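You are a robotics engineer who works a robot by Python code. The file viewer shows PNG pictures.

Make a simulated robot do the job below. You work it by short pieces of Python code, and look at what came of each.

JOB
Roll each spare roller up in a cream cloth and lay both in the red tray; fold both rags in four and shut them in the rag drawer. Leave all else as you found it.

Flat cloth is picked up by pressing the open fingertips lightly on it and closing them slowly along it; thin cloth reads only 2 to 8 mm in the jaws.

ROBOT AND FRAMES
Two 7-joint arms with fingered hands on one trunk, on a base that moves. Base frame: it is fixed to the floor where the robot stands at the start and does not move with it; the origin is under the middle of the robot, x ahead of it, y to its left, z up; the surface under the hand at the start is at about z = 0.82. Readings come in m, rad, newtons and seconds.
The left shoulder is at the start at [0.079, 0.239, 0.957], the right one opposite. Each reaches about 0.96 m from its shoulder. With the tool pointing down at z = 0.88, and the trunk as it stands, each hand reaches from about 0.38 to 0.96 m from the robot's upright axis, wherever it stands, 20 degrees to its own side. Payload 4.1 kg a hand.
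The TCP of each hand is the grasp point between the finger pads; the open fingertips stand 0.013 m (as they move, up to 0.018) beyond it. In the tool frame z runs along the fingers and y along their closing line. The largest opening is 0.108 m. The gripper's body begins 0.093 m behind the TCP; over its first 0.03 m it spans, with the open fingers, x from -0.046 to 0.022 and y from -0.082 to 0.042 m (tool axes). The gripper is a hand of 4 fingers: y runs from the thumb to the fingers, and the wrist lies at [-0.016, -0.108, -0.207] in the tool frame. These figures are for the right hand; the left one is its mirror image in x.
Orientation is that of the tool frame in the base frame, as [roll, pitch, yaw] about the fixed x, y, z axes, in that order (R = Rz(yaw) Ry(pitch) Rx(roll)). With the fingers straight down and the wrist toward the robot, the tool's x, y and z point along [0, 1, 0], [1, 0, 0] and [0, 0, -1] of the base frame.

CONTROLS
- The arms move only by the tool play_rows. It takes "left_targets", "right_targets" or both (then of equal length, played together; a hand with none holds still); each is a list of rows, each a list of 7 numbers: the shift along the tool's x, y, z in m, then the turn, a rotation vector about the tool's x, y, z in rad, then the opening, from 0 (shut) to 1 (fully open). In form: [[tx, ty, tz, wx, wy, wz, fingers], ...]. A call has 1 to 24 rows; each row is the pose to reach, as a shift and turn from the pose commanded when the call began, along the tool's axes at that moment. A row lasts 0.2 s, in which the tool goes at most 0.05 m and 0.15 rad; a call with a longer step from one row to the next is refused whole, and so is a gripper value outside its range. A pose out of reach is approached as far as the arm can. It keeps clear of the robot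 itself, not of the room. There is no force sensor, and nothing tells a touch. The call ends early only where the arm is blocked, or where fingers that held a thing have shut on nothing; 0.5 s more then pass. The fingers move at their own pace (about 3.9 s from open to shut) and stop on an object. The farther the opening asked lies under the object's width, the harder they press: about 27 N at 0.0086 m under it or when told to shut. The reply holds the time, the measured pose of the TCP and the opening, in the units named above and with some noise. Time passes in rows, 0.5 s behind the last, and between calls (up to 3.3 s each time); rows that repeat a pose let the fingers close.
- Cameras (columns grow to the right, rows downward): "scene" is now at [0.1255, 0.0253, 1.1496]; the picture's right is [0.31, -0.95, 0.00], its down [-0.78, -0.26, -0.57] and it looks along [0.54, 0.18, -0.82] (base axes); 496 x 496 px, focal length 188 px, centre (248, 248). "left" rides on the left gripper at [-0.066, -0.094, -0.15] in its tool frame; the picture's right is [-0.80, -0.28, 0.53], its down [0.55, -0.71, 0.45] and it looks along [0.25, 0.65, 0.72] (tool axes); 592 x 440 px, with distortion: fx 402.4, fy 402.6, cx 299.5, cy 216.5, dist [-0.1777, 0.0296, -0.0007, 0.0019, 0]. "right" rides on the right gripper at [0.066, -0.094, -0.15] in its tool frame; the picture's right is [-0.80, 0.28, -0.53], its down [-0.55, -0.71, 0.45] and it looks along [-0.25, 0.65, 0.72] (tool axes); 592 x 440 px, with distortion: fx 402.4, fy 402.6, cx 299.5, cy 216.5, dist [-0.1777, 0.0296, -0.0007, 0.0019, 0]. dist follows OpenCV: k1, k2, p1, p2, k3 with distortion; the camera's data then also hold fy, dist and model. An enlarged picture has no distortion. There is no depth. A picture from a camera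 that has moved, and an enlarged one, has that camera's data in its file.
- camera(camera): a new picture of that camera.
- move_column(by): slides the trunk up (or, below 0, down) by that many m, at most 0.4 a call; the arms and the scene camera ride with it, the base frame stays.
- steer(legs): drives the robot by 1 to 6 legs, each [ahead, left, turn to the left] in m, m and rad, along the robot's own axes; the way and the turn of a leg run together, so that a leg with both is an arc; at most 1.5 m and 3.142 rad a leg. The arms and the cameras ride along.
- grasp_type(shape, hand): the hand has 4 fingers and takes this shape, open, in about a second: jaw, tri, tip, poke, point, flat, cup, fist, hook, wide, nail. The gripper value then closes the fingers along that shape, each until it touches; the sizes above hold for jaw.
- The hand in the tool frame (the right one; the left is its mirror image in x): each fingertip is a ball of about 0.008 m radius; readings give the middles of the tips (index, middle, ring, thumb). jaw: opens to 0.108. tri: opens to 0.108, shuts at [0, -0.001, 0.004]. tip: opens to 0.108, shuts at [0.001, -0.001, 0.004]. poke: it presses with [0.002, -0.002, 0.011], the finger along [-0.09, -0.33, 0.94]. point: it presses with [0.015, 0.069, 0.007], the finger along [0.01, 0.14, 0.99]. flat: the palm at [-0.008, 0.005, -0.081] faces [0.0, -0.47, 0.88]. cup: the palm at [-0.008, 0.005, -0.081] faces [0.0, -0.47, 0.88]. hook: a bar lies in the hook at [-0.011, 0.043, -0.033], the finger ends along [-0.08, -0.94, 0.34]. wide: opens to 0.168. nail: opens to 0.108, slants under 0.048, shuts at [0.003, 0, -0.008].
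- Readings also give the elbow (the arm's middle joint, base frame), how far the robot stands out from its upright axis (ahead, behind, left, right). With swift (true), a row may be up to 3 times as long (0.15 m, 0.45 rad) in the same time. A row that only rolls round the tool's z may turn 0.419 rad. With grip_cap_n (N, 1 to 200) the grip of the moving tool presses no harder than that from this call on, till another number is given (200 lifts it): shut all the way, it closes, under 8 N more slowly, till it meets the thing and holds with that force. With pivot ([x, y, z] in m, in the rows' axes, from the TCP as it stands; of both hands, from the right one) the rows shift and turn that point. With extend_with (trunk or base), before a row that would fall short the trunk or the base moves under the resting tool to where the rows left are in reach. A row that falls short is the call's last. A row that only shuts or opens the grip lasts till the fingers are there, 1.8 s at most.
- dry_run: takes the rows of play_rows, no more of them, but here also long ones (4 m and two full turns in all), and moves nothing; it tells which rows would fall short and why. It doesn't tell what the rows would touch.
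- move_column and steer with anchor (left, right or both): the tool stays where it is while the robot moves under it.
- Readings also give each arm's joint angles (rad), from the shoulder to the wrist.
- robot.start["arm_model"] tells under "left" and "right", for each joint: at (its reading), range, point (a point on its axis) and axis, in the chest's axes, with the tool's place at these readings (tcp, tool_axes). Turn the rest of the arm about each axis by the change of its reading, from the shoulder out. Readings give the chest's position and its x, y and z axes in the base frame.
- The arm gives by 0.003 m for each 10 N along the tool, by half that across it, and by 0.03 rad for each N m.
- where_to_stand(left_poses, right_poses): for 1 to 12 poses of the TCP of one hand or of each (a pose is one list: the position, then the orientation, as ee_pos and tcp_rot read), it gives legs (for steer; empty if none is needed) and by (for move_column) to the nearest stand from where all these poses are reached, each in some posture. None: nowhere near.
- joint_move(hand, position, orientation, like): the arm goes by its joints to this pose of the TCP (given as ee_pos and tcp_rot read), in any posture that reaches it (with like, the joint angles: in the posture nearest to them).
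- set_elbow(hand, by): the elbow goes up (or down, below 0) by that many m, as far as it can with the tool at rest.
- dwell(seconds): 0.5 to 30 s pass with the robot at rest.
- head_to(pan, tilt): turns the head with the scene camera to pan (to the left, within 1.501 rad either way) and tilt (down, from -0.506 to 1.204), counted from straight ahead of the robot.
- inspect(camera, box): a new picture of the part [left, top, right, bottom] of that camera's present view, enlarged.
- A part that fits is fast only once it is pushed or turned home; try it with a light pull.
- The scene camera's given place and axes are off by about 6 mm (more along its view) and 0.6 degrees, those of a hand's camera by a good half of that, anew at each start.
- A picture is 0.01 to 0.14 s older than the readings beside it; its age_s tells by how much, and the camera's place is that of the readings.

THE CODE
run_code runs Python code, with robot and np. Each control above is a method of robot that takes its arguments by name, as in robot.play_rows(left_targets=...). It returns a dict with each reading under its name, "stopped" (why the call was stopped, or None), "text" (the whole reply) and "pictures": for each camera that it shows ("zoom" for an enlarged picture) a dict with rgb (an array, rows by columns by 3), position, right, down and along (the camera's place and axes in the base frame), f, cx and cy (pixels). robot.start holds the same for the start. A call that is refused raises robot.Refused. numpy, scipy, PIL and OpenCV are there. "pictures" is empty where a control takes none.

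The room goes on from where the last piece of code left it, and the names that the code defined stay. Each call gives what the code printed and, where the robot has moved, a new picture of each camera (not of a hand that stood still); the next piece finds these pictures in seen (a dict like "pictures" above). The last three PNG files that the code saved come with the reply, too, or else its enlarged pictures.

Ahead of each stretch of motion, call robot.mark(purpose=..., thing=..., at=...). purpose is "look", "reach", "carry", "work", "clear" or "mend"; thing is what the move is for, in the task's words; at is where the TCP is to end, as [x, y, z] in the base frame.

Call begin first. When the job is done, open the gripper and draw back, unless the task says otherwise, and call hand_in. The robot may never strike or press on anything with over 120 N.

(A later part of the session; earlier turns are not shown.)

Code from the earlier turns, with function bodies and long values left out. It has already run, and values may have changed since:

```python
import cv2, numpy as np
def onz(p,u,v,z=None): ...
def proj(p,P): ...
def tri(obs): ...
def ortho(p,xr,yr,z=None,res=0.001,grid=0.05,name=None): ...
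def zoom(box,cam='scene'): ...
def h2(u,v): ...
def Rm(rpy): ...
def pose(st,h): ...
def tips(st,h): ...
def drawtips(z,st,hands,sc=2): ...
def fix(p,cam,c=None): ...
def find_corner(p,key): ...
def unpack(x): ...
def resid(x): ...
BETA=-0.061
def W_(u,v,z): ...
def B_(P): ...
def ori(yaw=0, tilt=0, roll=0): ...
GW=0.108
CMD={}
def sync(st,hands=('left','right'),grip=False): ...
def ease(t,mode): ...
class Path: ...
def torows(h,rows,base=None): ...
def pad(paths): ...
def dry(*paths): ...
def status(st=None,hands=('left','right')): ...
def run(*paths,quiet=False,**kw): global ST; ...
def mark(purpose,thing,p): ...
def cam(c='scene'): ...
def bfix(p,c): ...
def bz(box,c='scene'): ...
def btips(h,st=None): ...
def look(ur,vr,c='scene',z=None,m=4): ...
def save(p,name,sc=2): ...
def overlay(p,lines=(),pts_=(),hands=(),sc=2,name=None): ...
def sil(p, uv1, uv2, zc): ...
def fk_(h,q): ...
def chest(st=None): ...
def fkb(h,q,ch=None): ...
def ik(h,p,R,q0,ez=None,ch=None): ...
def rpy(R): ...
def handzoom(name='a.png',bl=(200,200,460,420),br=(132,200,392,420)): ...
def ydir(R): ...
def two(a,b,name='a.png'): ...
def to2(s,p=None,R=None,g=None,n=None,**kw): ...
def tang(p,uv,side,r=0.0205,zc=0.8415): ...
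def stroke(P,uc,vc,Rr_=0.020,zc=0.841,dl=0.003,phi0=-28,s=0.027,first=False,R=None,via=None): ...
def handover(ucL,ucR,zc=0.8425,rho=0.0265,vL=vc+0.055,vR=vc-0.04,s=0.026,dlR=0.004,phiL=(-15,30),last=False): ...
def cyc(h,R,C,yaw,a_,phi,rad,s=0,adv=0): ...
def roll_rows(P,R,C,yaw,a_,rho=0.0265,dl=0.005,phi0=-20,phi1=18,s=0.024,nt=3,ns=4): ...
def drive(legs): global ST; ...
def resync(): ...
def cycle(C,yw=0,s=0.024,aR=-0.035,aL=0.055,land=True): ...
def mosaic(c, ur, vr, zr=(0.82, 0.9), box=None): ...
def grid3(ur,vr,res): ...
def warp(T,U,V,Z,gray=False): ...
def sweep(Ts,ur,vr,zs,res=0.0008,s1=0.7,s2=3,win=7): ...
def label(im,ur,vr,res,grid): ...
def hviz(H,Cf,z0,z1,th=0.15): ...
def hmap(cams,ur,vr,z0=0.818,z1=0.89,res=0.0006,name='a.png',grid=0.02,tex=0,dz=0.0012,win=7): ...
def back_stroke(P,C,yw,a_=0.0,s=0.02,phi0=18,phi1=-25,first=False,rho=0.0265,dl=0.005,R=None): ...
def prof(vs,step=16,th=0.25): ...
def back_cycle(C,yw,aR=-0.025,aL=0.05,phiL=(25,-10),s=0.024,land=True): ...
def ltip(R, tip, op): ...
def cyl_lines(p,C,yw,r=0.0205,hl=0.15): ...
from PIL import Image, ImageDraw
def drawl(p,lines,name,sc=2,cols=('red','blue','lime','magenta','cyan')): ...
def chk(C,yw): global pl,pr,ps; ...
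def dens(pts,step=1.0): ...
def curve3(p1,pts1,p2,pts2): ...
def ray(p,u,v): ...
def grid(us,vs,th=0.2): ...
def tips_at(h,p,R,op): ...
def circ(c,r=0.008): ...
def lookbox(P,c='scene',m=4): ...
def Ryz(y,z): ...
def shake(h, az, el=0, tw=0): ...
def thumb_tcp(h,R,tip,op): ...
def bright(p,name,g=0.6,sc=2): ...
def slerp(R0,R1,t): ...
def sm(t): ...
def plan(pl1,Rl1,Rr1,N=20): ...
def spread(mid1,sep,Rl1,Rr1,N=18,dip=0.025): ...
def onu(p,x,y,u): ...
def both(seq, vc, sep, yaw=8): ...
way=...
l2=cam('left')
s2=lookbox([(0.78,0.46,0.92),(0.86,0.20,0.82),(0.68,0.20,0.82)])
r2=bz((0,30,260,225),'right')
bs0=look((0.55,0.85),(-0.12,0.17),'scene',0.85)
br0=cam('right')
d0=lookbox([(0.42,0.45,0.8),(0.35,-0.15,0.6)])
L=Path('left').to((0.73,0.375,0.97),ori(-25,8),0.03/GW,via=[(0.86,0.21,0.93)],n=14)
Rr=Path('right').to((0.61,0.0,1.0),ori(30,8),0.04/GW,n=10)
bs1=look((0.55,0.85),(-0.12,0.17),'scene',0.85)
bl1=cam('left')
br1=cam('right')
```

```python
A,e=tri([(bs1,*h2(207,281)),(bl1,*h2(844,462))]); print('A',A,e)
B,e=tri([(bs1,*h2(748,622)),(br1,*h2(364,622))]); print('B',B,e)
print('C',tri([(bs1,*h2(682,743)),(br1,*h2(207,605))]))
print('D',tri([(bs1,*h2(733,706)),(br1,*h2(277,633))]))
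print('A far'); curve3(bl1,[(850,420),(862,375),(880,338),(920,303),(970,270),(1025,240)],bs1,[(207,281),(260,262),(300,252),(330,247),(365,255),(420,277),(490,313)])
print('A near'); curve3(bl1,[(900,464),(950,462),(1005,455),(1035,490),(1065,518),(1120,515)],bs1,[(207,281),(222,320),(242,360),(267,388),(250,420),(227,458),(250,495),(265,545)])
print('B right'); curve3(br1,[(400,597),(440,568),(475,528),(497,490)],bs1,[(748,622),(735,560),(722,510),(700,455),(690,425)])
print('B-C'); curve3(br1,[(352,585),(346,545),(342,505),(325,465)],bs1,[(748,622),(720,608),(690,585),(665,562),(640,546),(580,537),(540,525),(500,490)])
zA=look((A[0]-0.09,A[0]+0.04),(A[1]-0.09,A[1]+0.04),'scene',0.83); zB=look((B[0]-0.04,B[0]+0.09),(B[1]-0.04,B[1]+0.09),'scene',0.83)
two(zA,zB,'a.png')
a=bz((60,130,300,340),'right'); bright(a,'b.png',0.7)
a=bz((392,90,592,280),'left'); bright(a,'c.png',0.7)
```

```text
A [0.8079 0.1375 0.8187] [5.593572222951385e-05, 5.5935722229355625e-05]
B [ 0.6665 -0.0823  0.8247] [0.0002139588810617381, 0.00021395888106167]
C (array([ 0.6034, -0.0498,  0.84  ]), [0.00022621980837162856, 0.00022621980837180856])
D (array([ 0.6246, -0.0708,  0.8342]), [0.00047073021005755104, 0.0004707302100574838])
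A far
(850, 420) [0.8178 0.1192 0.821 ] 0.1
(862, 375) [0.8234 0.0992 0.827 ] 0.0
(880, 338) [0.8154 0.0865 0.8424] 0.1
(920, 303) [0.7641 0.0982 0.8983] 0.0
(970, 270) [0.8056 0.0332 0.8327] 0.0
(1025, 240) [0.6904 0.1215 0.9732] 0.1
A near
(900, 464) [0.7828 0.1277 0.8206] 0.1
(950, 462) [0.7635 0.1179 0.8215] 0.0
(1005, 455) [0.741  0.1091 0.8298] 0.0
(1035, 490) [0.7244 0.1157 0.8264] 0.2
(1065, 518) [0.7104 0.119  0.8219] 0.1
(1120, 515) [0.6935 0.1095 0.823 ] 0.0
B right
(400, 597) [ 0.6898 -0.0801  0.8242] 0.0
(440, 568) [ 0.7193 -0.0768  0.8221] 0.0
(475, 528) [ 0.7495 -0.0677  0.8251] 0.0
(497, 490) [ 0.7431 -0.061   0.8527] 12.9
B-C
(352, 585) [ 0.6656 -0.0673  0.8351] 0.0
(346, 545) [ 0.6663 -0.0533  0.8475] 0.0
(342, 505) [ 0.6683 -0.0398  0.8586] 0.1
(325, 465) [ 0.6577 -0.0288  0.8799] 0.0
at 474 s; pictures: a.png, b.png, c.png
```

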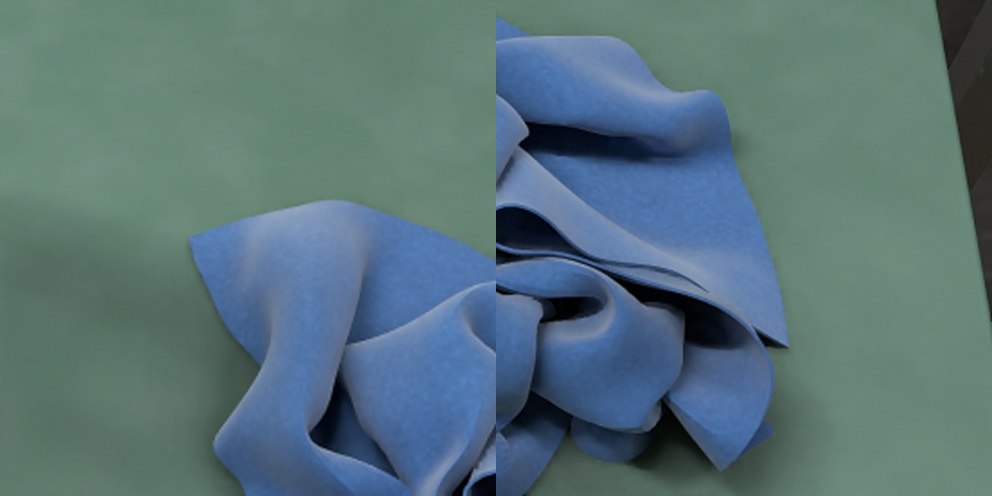

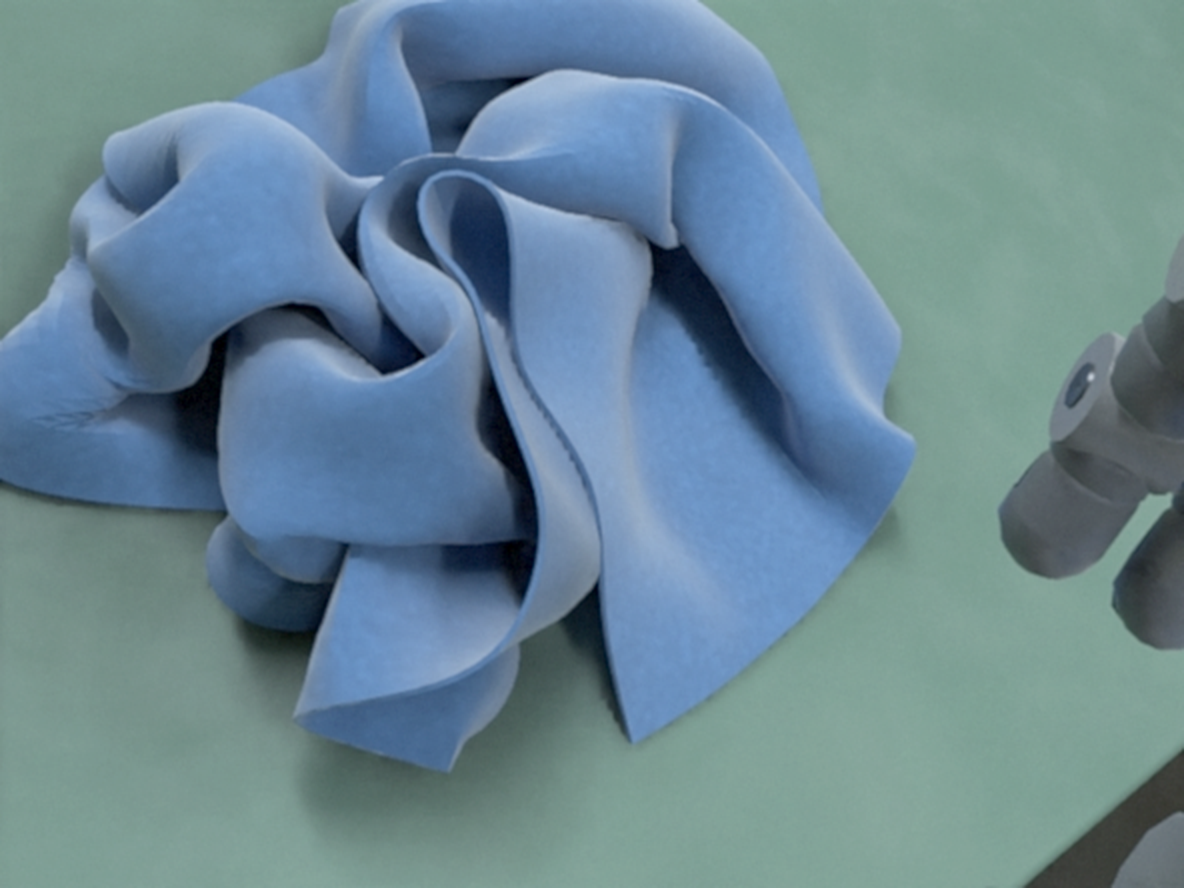

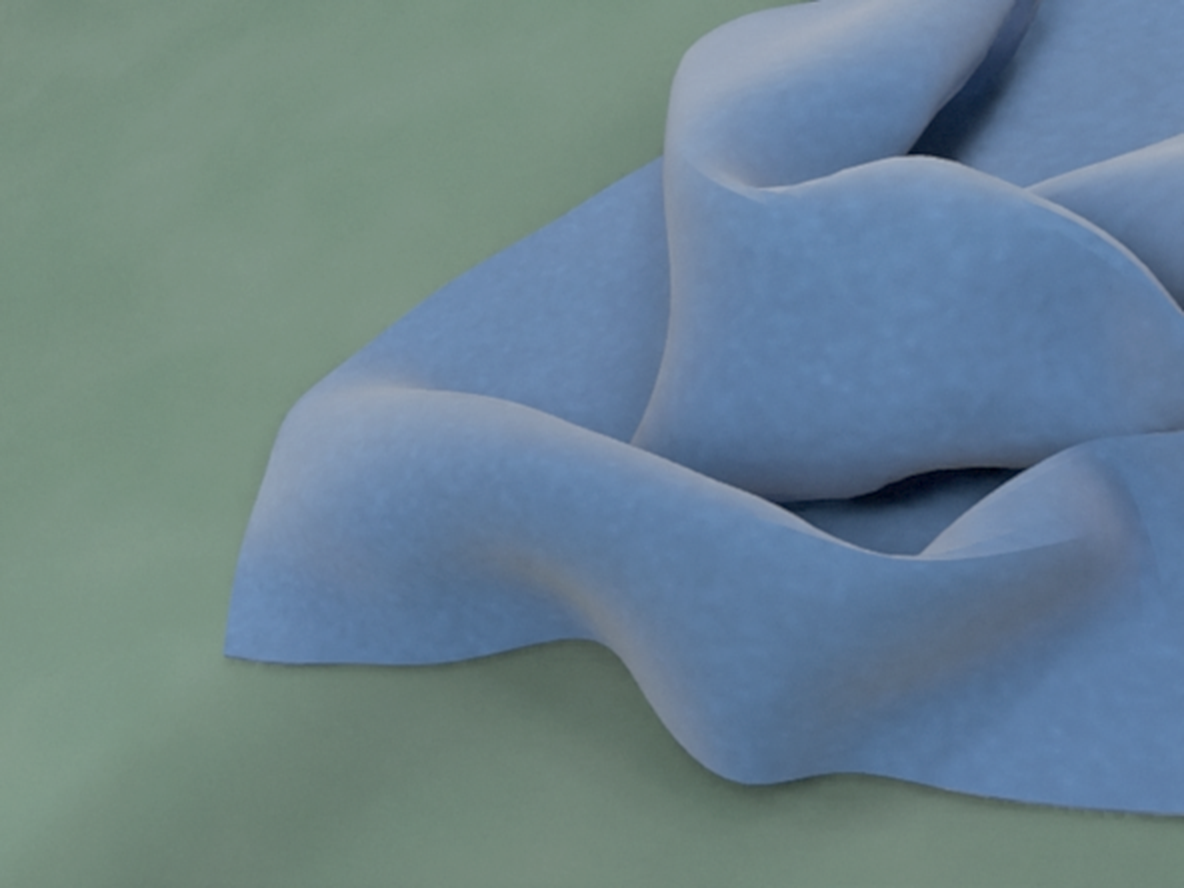

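```python
print(onz(bs1,*h2(207,281),0.8225),onz(bl1,*h2(844,462),0.8225),onz(bs1,*h2(748,622),0.8235),onz(br1,*h2(364,622),0.8235))
RA=ori(-28,2); RB=ori(-23,2)
pA=np.array([0.7935,0.1105,0.8290]); pB=np.array([0.6955,-0.0650,0.8290])
TA=tips_at('left',pA,RA,0.028); TB=tips_at('right',pB,RB,0.028); TA[:,2]=0.823; TB[:,2]=0.823
i1=drawl(zA,[circ(t) for t in TA],None,sc=1); i2=drawl(zB,[circ(t) for t in TB],None,sc=1)
im=Image.new('RGB',(992,496)); im.paste(i1,(0,0)); im.paste(i2,(496,0)); im.resize((1488,744),Image.LANCZOS).save('a.png')
drawl(bl1,[circ(t) for t in TA],'b.png'); drawl(br1,[circ(t) for t in TB],'c.png')
L=Path('left').to(pA+[0,0,0.06],RA,0.029/GW,n=9,e='in').to(pA,RA,n=5,e='out')
Rr=Path('right').to(pB+[0.003,-0.003,0.07],RB,0.029/GW,n=9,e='in').to(pB,RB,n=5,e='out')
r=dry(L,Rr)
```

```text
[0.8049 0.1375 0.8225] [0.805  0.1387 0.8225] [ 0.6669 -0.0826  0.8235] [ 0.6674 -0.0821  0.8235]
14 rows; every row is in reach
left fingertips at the last pose, as now bent (base frame): [[0.814, 0.043, 0.826], [0.824, 0.058, 0.827], [0.833, 0.072, 0.831], [0.779, 0.075, 0.826]]
right fingertips at the last pose, as now bent (base frame): [[0.72, -0.112, 0.827], [0.711, -0.129, 0.827], [0.703, -0.145, 0.831], [0.665, -0.097, 0.826]]
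at 474 s; pictures: scene, a.png, b.png, c.png
```

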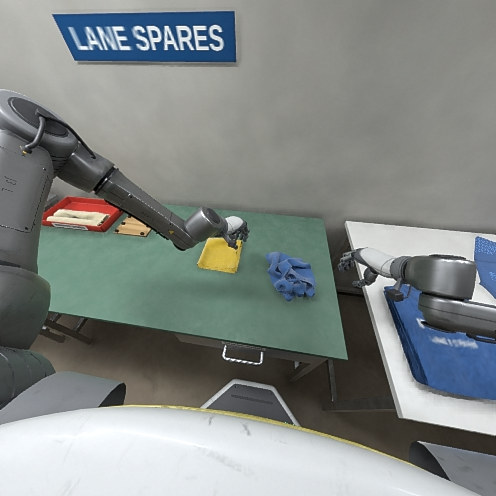

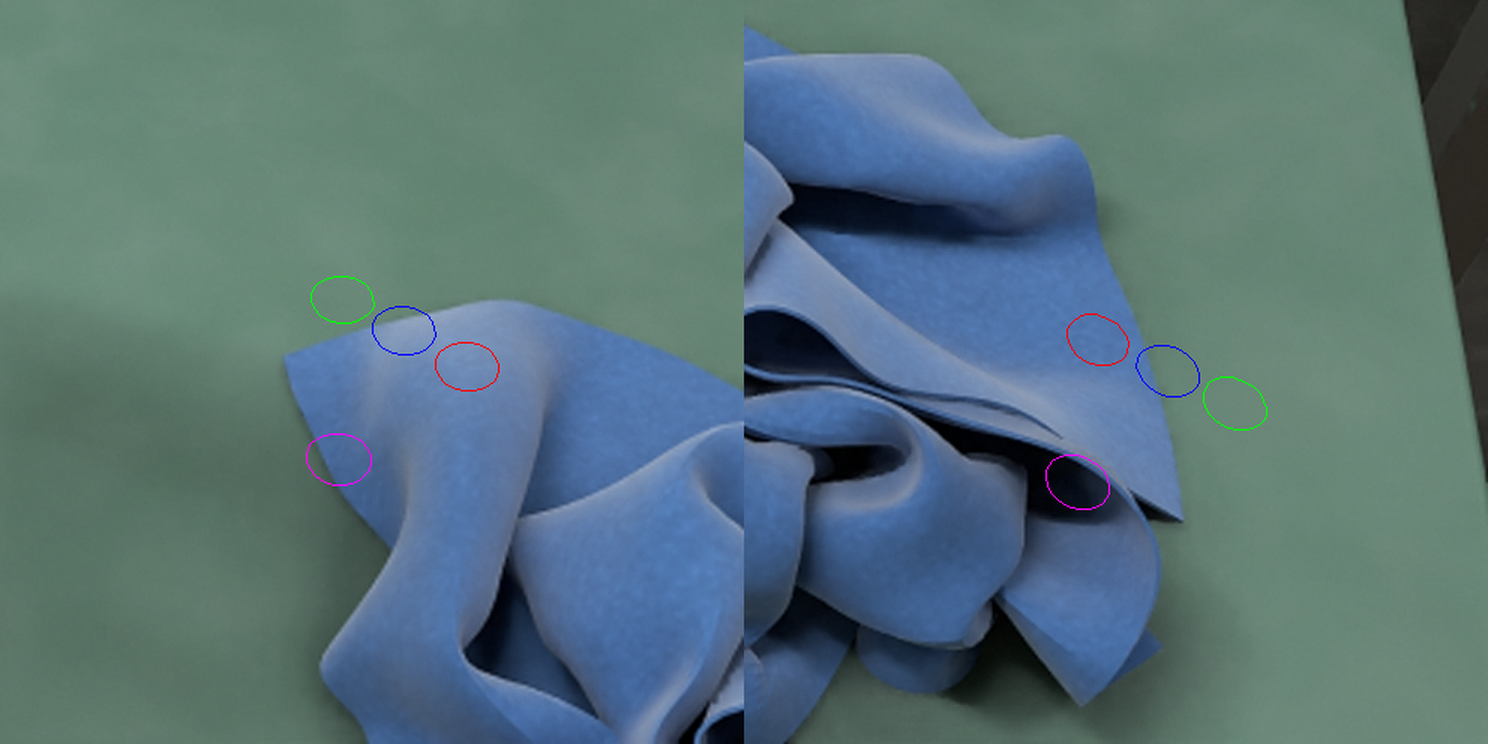

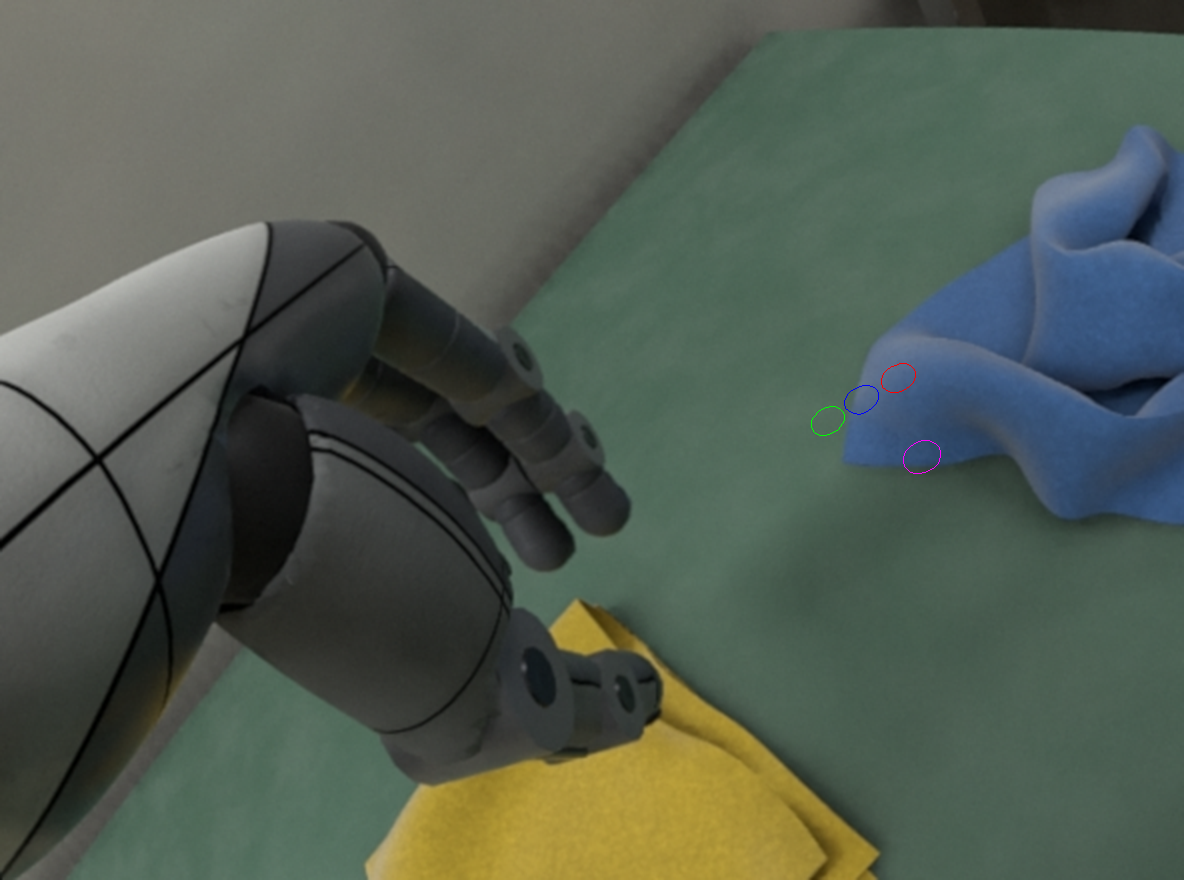

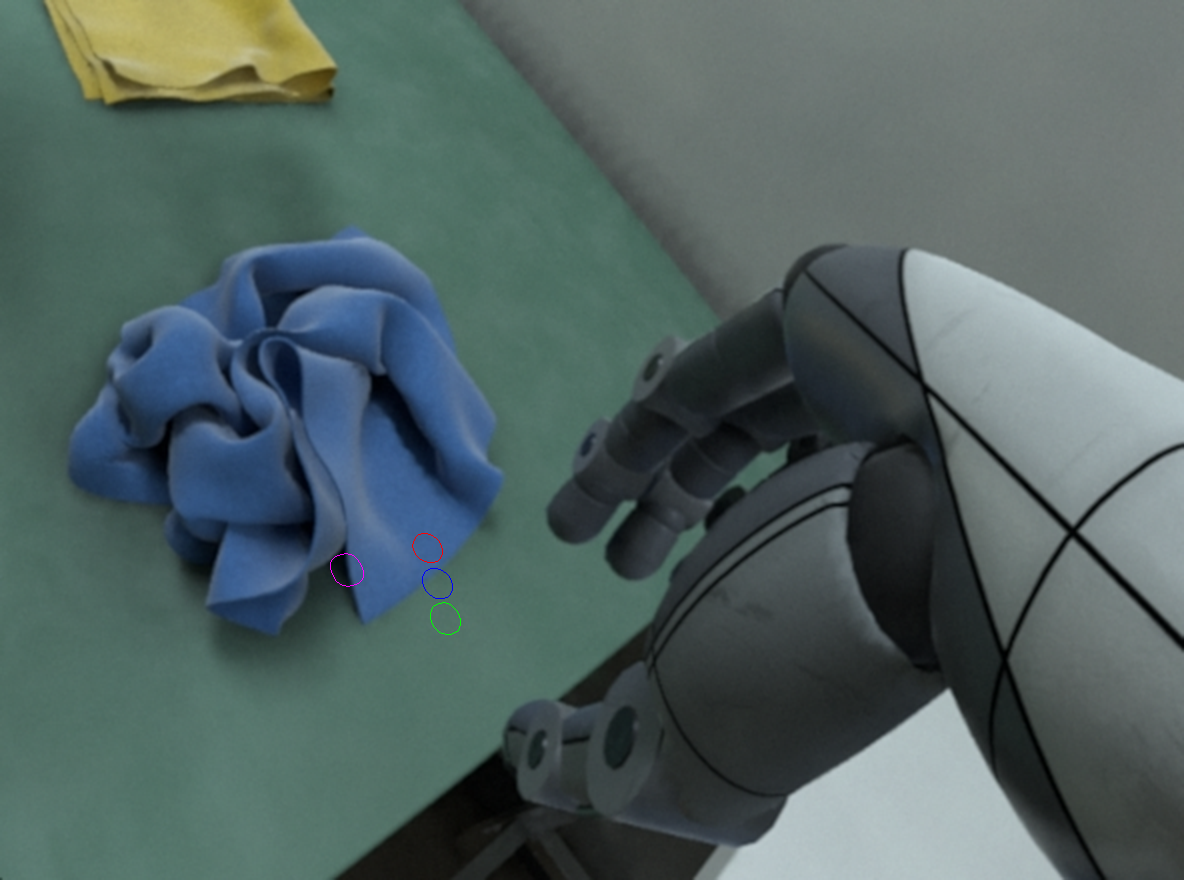

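```python
pA=np.array([0.7935,0.1105,0.8290])+RA[:,1]*np.array([0.0015,0.0015,0])+np.array([0.0005,0.001,0]); pB=np.array([0.6965,-0.0655,0.8290])
L=Path('left').to(pA+[0,0,0.06],RA,0.029/GW,n=9,e='in').to(pA,RA,n=6,e='out')
Rr=Path('right').to(pB+[0.008,-0.004,0.07],RB,0.029/GW,n=9,e='in').to(pB,RB,n=6,e='out')
mark('reach','blue rag: two neighbouring corners',pA)
run(L,Rr)
print(btips('left'),btips('right'))
a=bz((180,190,460,400),'left'); bright(a,'a.png',0.7)
b=bz((132,190,412,400),'right'); bright(b,'b.png',0.7)
```

```text
NOTE: ["left joints allow a turn about the tool's z of: [1.396, -1.047]", "right joints allow a turn about the tool's z of: [1.222, -6.283]"]
t 477.5 chest z 1.2971
left at [ 0.3703  0.741  -0.8087] err mm [ -425.1   630.2 -1637.7] rot [-2.542 -1.793 -0.025] w 0.0286 q [1.478, 0.421, -2.232, 1.41, 0.281, -0.445, 2.026] elbow [ 0.56  0.46 -1.26]
right at [ 0.1709  0.7057 -0.81  ] err mm [ -525.6   771.2 -1639. ] rot [-2.543 -1.79  -0.034] w 0.0292 q [0.707, 0.771, -1.321, 1.918, 0.199, -1.482, 1.819] elbow [-0.17  0.55 -1.07]
[[ 0.3594  0.762  -0.8035]
 [ 0.3773  0.7656 -0.8052]
 [ 0.3946  0.7674 -0.8086]
 [ 0.3742  0.7183 -0.8058]] [[ 0.1787  0.728  -0.8058]
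 [ 0.1597  0.7272 -0.8058]
 [ 0.1416  0.7273 -0.8099]
 [ 0.1714  0.6841 -0.8063]]
at 478 s; pictures: scene, right, left, a.png, b.png
```

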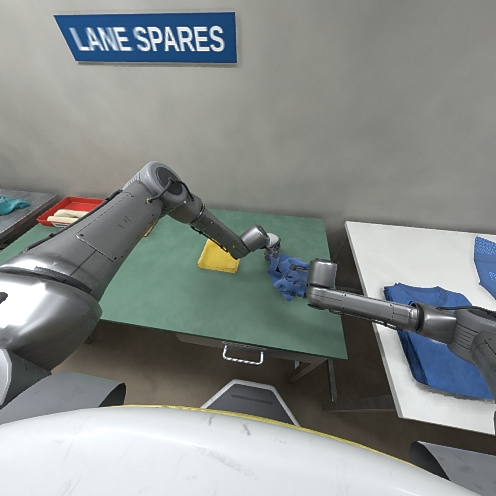

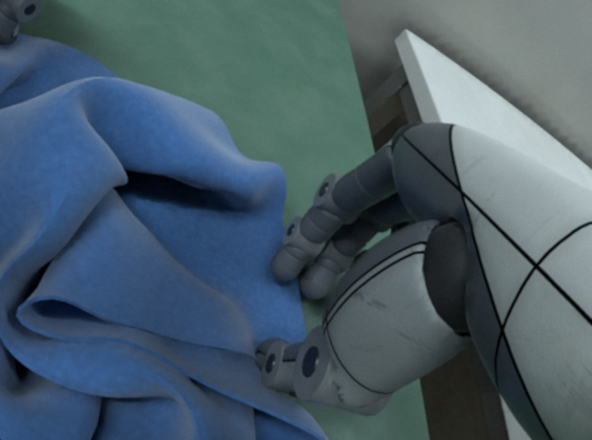

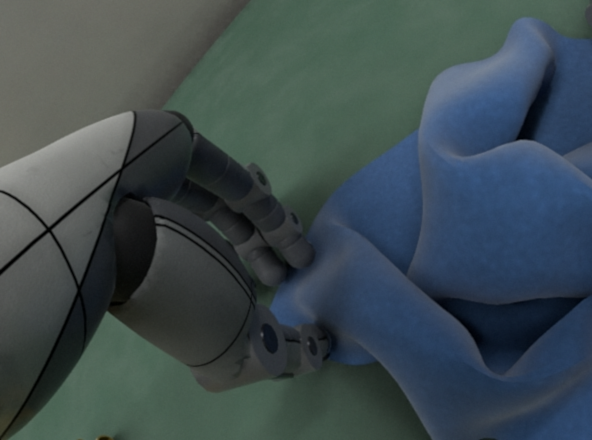

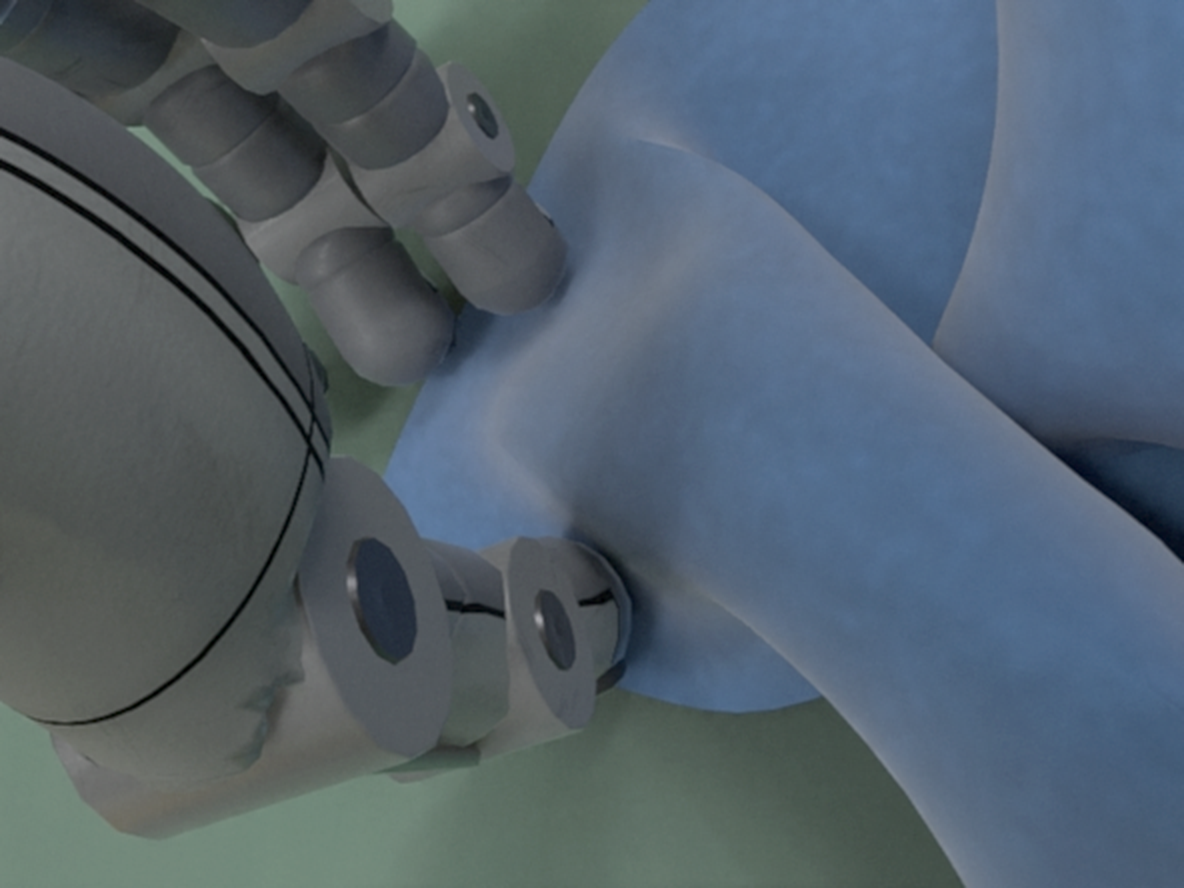

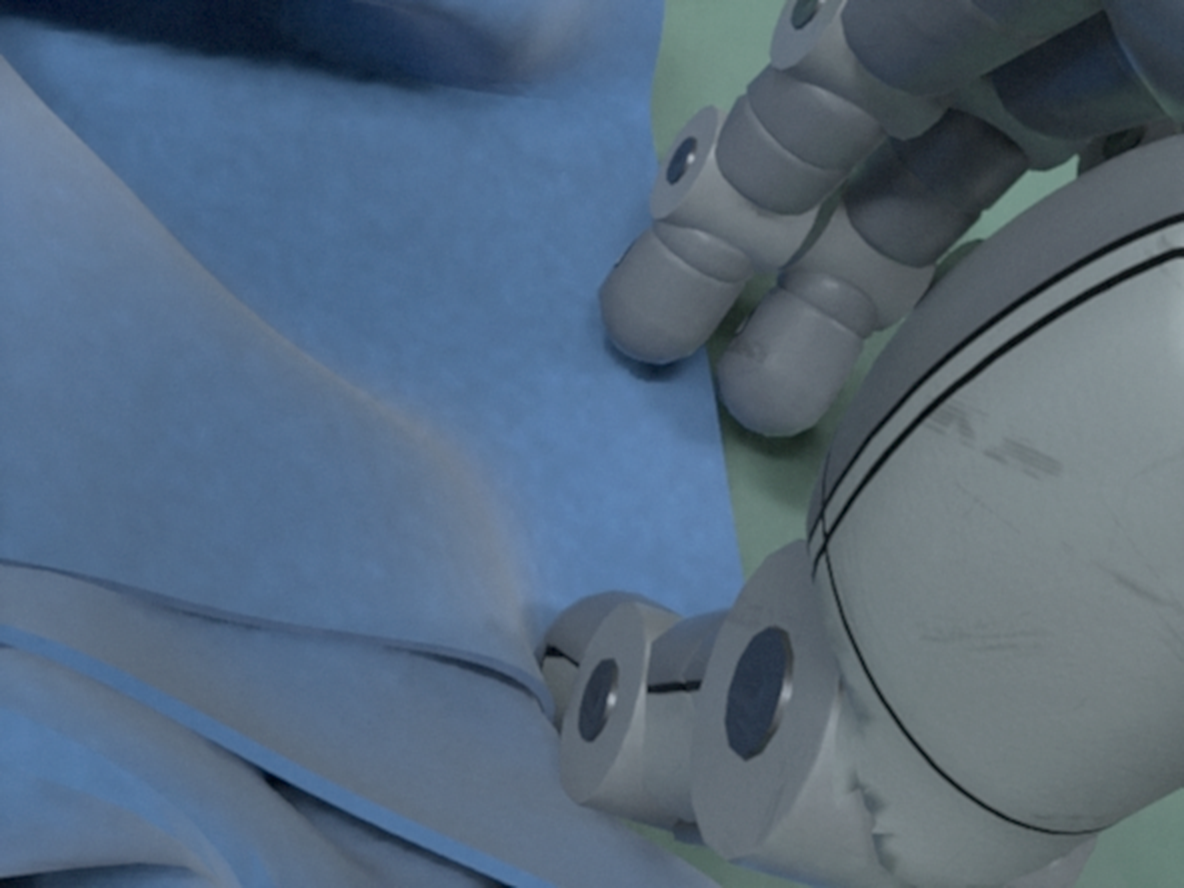

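```python
RBh=RB.copy()
print(BETA)
c_,s_=np.cos(BETA),np.sin(BETA)
RB=np.array([[c_,-s_,0],[s_,c_,0],[0,0,1.0]])
print(W_(0.7989,1.2002,0.9503), B_(np.array([0.8706,1.1493,0.9503])))
status()
print(CMD)
```

```text
-0.061
[0.8706 1.1493 0.9503] [0.7989 1.2002 0.9503]
left at [0.7951 0.1112 0.8341] err mm [-0.2  0.4  5.1] rot [ 0.005 -0.002  0.002] w 0.0286 q [1.478, 0.421, -2.232, 1.41, 0.281, -0.445, 2.026] elbow [0.58 0.39 1.27]
right at [ 0.6953 -0.0649  0.8341] err mm [-1.2  0.6  5.1] rot [0.001 0.003 0.004] w 0.0292 q [0.707, 0.771, -1.321, 1.918, 0.199, -1.482, 1.819] elbow [ 0.42 -0.33  1.09]
{'left': (array([0.7953, 0.1108, 0.829 ]), array([[ 0.4695,  0.8824,  0.0308],
       [ 0.8829, -0.4692, -0.0164],
       [ 0.    ,  0.0349, -0.9994]]), 0.26851851851851855), 'right': (array([ 0.6965, -0.0655,  0.829 ]), array([[ 0.3907,  0.9199,  0.0321],
       [ 0.9205, -0.3905, -0.0136],
       [ 0.    ,  0.0349, -0.9994]]), 0.26851851851851855)}
at 478 s; pictures: none, as the robot has not moved
```

```python
ps=cam('scene'); save(ps,'s.png',2)
pl=cam('left'); pr=cam('right'); two(pl,pr,'lr.png')
ortho(ps,(0.4,1.1),(-0.2,0.55),name='o.png')
print(btips('left'),btips('right'))
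```

```text
[[0.8114 0.0939 0.8296]
 [0.8207 0.1095 0.8315]
 [0.828  0.1253 0.8349]
 [0.7751 0.1225 0.8304]] [[ 0.7189 -0.0651  0.8307]
 [ 0.7119 -0.0828  0.8307]
 [ 0.7058 -0.0997  0.8348]
 [ 0.6751 -0.0574  0.8297]]
at 478 s; pictures: s.png, lr.png, o.png
```

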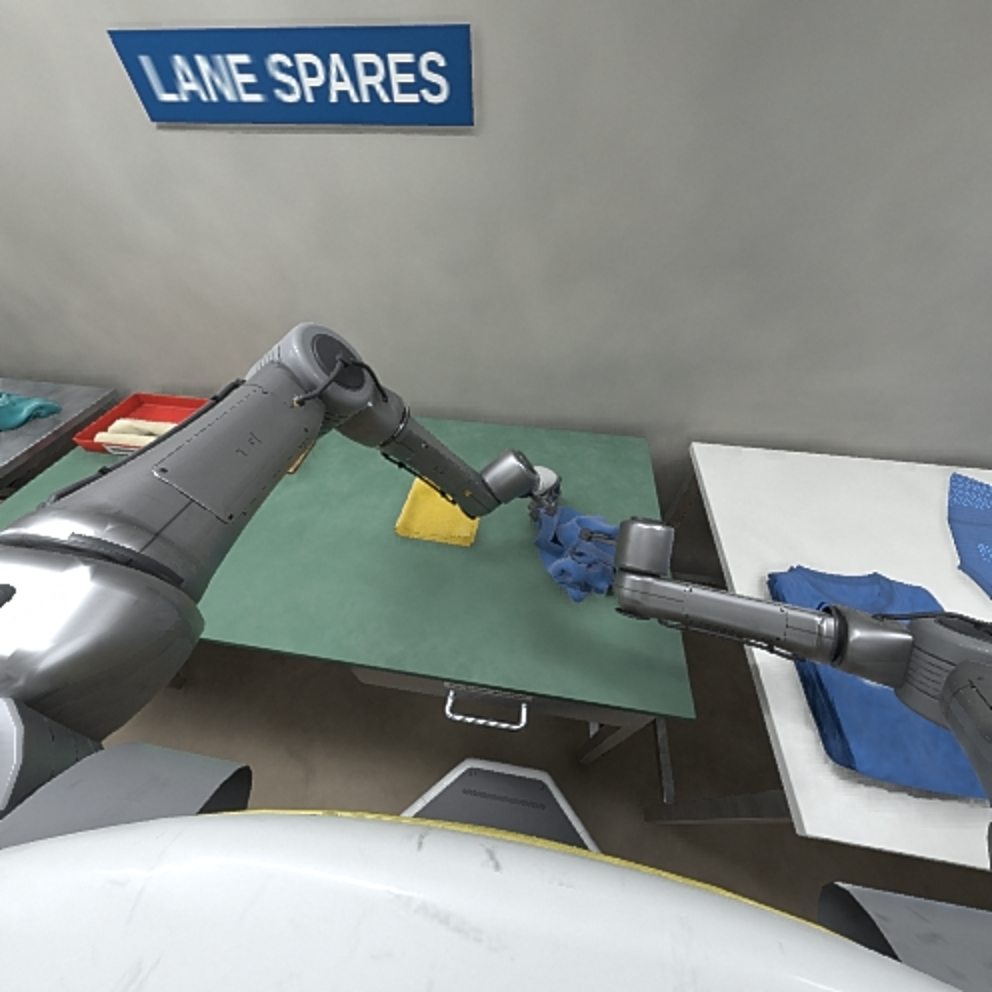

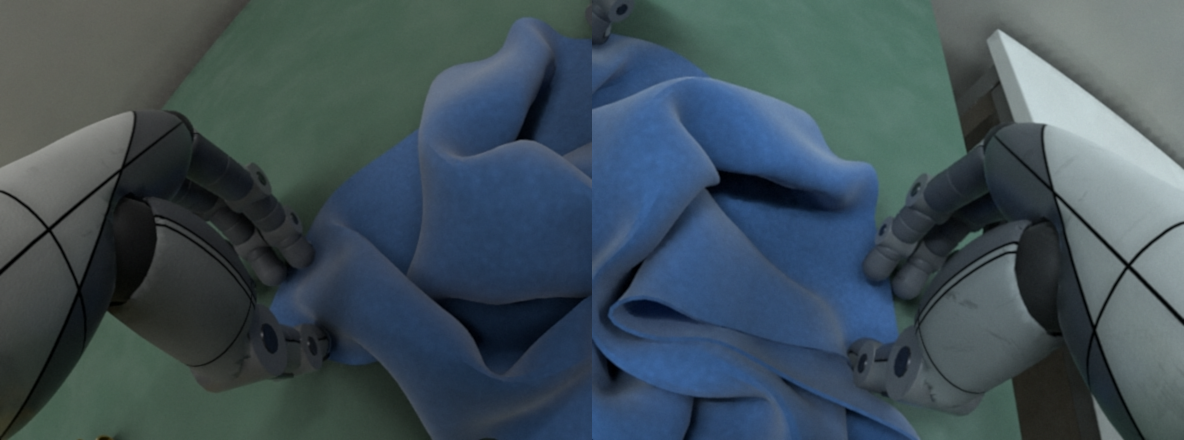

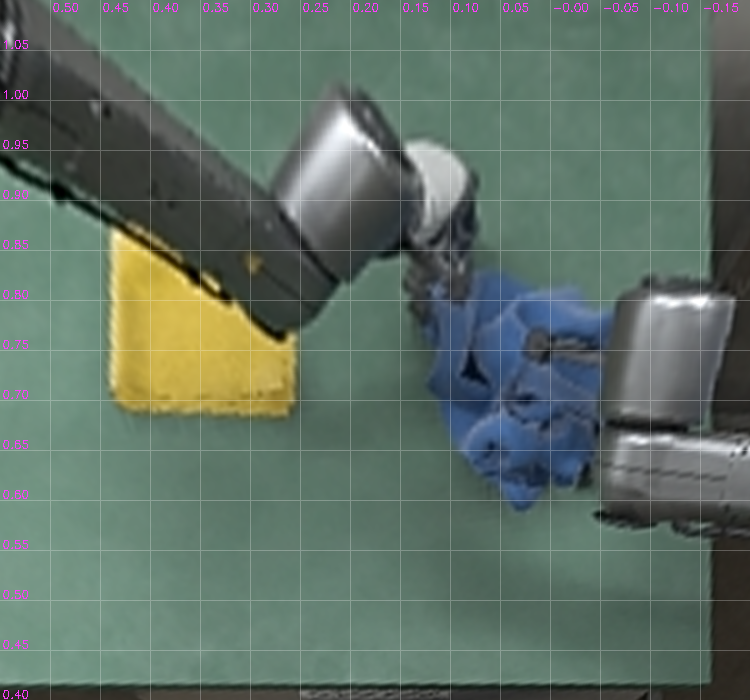

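```python
mark('reach','blue rag',CMD['left'][0])
L=Path('left').to(CMD['left'][0]+[0,0,0.0005],CMD['left'][1],0.0,10,e='lin').hold(3)
Rr=Path('right').to(CMD['right'][0]+[0,0,0.0005],CMD['right'][1],0.0,10,e='lin').hold(3)
run(L,Rr,grip_cap_n=16)
pl=cam('left'); pr=cam('right'); two(pl,pr,'lr.png')
print(btips('left'),btips('right'))
```

```text
NOTE: ["left joints allow a turn about the tool's z of: [1.396, -1.047]", "right joints allow a turn about the tool's z of: [1.222, -6.283]"]
t 481.5 chest z 1.2968
left at [0.7953 0.1106 0.8325] err mm [ 0.  -0.2  3. ] rot [ 0.    -0.004  0.002] w 0.0078 q [1.473, 0.424, -2.225, 1.414, 0.269, -0.45, 2.03] elbow [0.58 0.4  1.27]
right at [ 0.6965 -0.0649  0.8324] err mm [0.  0.6 2.9] rot [ 0.001 -0.002  0.004] w 0.0078 q [0.703, 0.771, -1.323, 1.916, 0.188, -1.48, 1.824] elbow [ 0.42 -0.33  1.09]
[[0.8005 0.0977 0.83  ]
 [0.8063 0.1169 0.8307]
 [0.8148 0.1316 0.8325]
 [0.7916 0.1101 0.8324]] [[ 0.71   -0.0606  0.8298]
 [ 0.7039 -0.0767  0.8296]
 [ 0.692  -0.0933  0.8334]
 [ 0.6939 -0.0608  0.831 ]]
at 482 s; pictures: scene, right, left, lr.png
```

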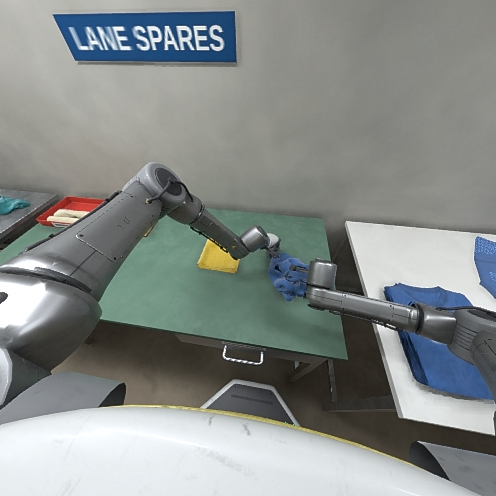

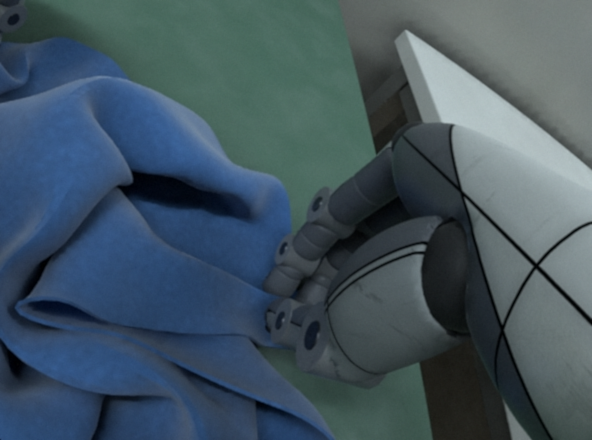

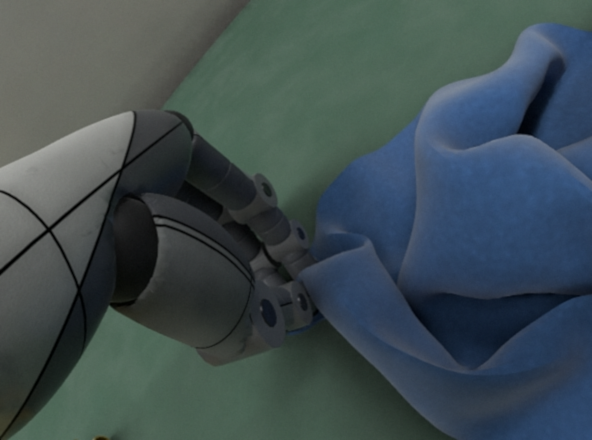

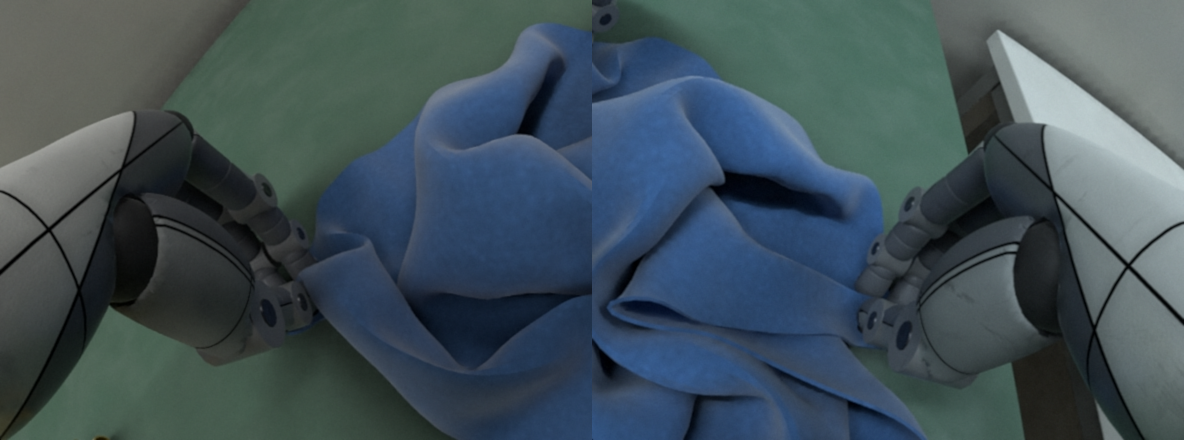

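```python
pl0,Rl0=CMD['left'][0].copy(),CMD['left'][1].copy(); pr0,Rr0=CMD['right'][0].copy(),CMD['right'][1].copy()
def liftpath(mid1,sep,yl,yr,tl,N=20):
    mid0=(pl0+pr0)/2; rel0=pl0-pr0; r0=np.linalg.norm(rel0); a0=np.arctan2(rel0[1],rel0[0])
    L=Path('left');Rr=Path('right')
    for i in range(1,N+1):
        s=i/N; tz=0.5*sm(s)+0.5*s; t=sm(s)
        a=a0+(np.pi/2-a0)*t; r=r0+(sep-r0)*sm(max(0,(s-0.25)/0.75))
        m=np.array([mid0[0]+(mid1[0]-mid0[0])*t,mid0[1]+(mid1[1]-mid0[1])*t,mid0[2]+(mid1[2]-mid0[2])*tz])
        ee=np.array([np.cos(a),np.sin(a),0])
        tr=0.5*t+0.5*s
        L.add(m+ee*r/2,slerp(Rl0,ori(yl,tl),tr),0.0); Rr.add(m-ee*r/2,slerp(Rr0,ori(yr,tl),tr),0.0)
    return L,Rr
L,Rr=liftpath((0.87,0.04,1.21),0.285,-47,58,8)
print(dry(L,Rr))
```

```text
20 rows; every row is in reach
left fingertips at the last pose, as now bent (base frame): [[0.879, 0.114, 1.209], [0.891, 0.13, 1.21], [0.904, 0.141, 1.212], [0.876, 0.13, 1.21]]
right fingertips at the last pose, as now bent (base frame): [[0.861, -0.141, 1.209], [0.876, -0.151, 1.209], [0.889, -0.166, 1.212], [0.858, -0.157, 1.209]]
{'stopped': None, 'text': 'every row is in reach\nleft fingertips at the last pose, as now bent (base frame): [[0.879, 0.114, 1.209], [0.891, 0.13, 1.21], [0.904, 0.141, 1.212], [0.876, 0.13, 1.21]]\nright fingertips at the last pose, as now bent (base frame): [[0.861, -0.141, 1.209], [0.876, -0.151, 1.209], [0.889, -0.166, 1.212], [0.858, -0.157, 1.209]]', 'every row is in reach': '', 'left fingertips at the last pose, as now bent (base frame)': [[0.879, 0.114, 1.209], [0.891, 0.13, 1.21], [0.904, 0.141, 1.212], [0.876, 0.13, 1.21]], 'right fingertips at the last pose, as now bent (base frame)': [[0.861, -0.141, 1.209], [0.876, -0.151, 1.209], [0.889, -0.166, 1.212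], [0.858, -0.157, 1.209]], 'pictures': {}}
at 482 s; pictures: scene
```

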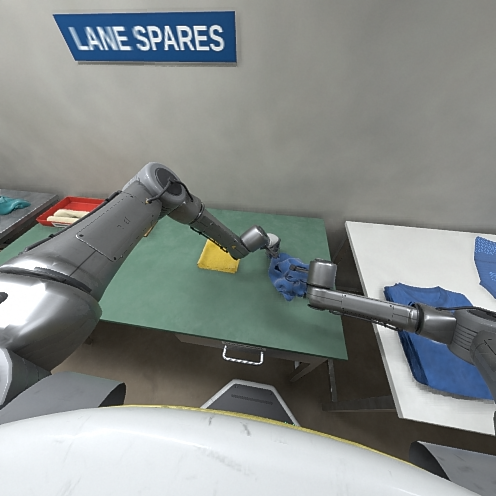

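```python
mark('work','blue rag',L.rows[-1][0])
run(L,Rr)
ps=cam('scene'); save(ps,'s.png',2)
pl=cam('left'); pr=cam('right'); two(pl,pr,'lr.png')
z=lookbox([(0.87,0.25,1.26),(0.87,-0.17,1.26),(0.87,0.25,0.8),(0.87,-0.17,0.8)],'scene'); save(z,'z.png',2)
```

```text
NOTE: ["left joints allow a turn about the tool's z of: [1.047, -0.175]", "right joints allow a turn about the tool's z of: [3.142, -0.873]"]
t 486.0 chest z 1.2965
left at [0.87   0.1827 1.2113] err mm [-0.   0.2  1.3] rot [ 0.     0.003 -0.003] w 0.0007 q [2.14, 0.74, -2.482, 1.445, 0.37, 0.333, 1.916] elbow [0.51 0.44 1.53]
right at [ 0.8704 -0.1023  1.2102] err mm [0.4 0.2 0.2] rot [-0.003  0.004 -0.003] w 0.0037 q [1.431, 1.072, -1.098, 1.424, 1.941, -1.012, -0.403] elbow [ 0.49 -0.35  1.36]
at 488 s; pictures: scene, right, left, s.png, lr.png, z.png
```

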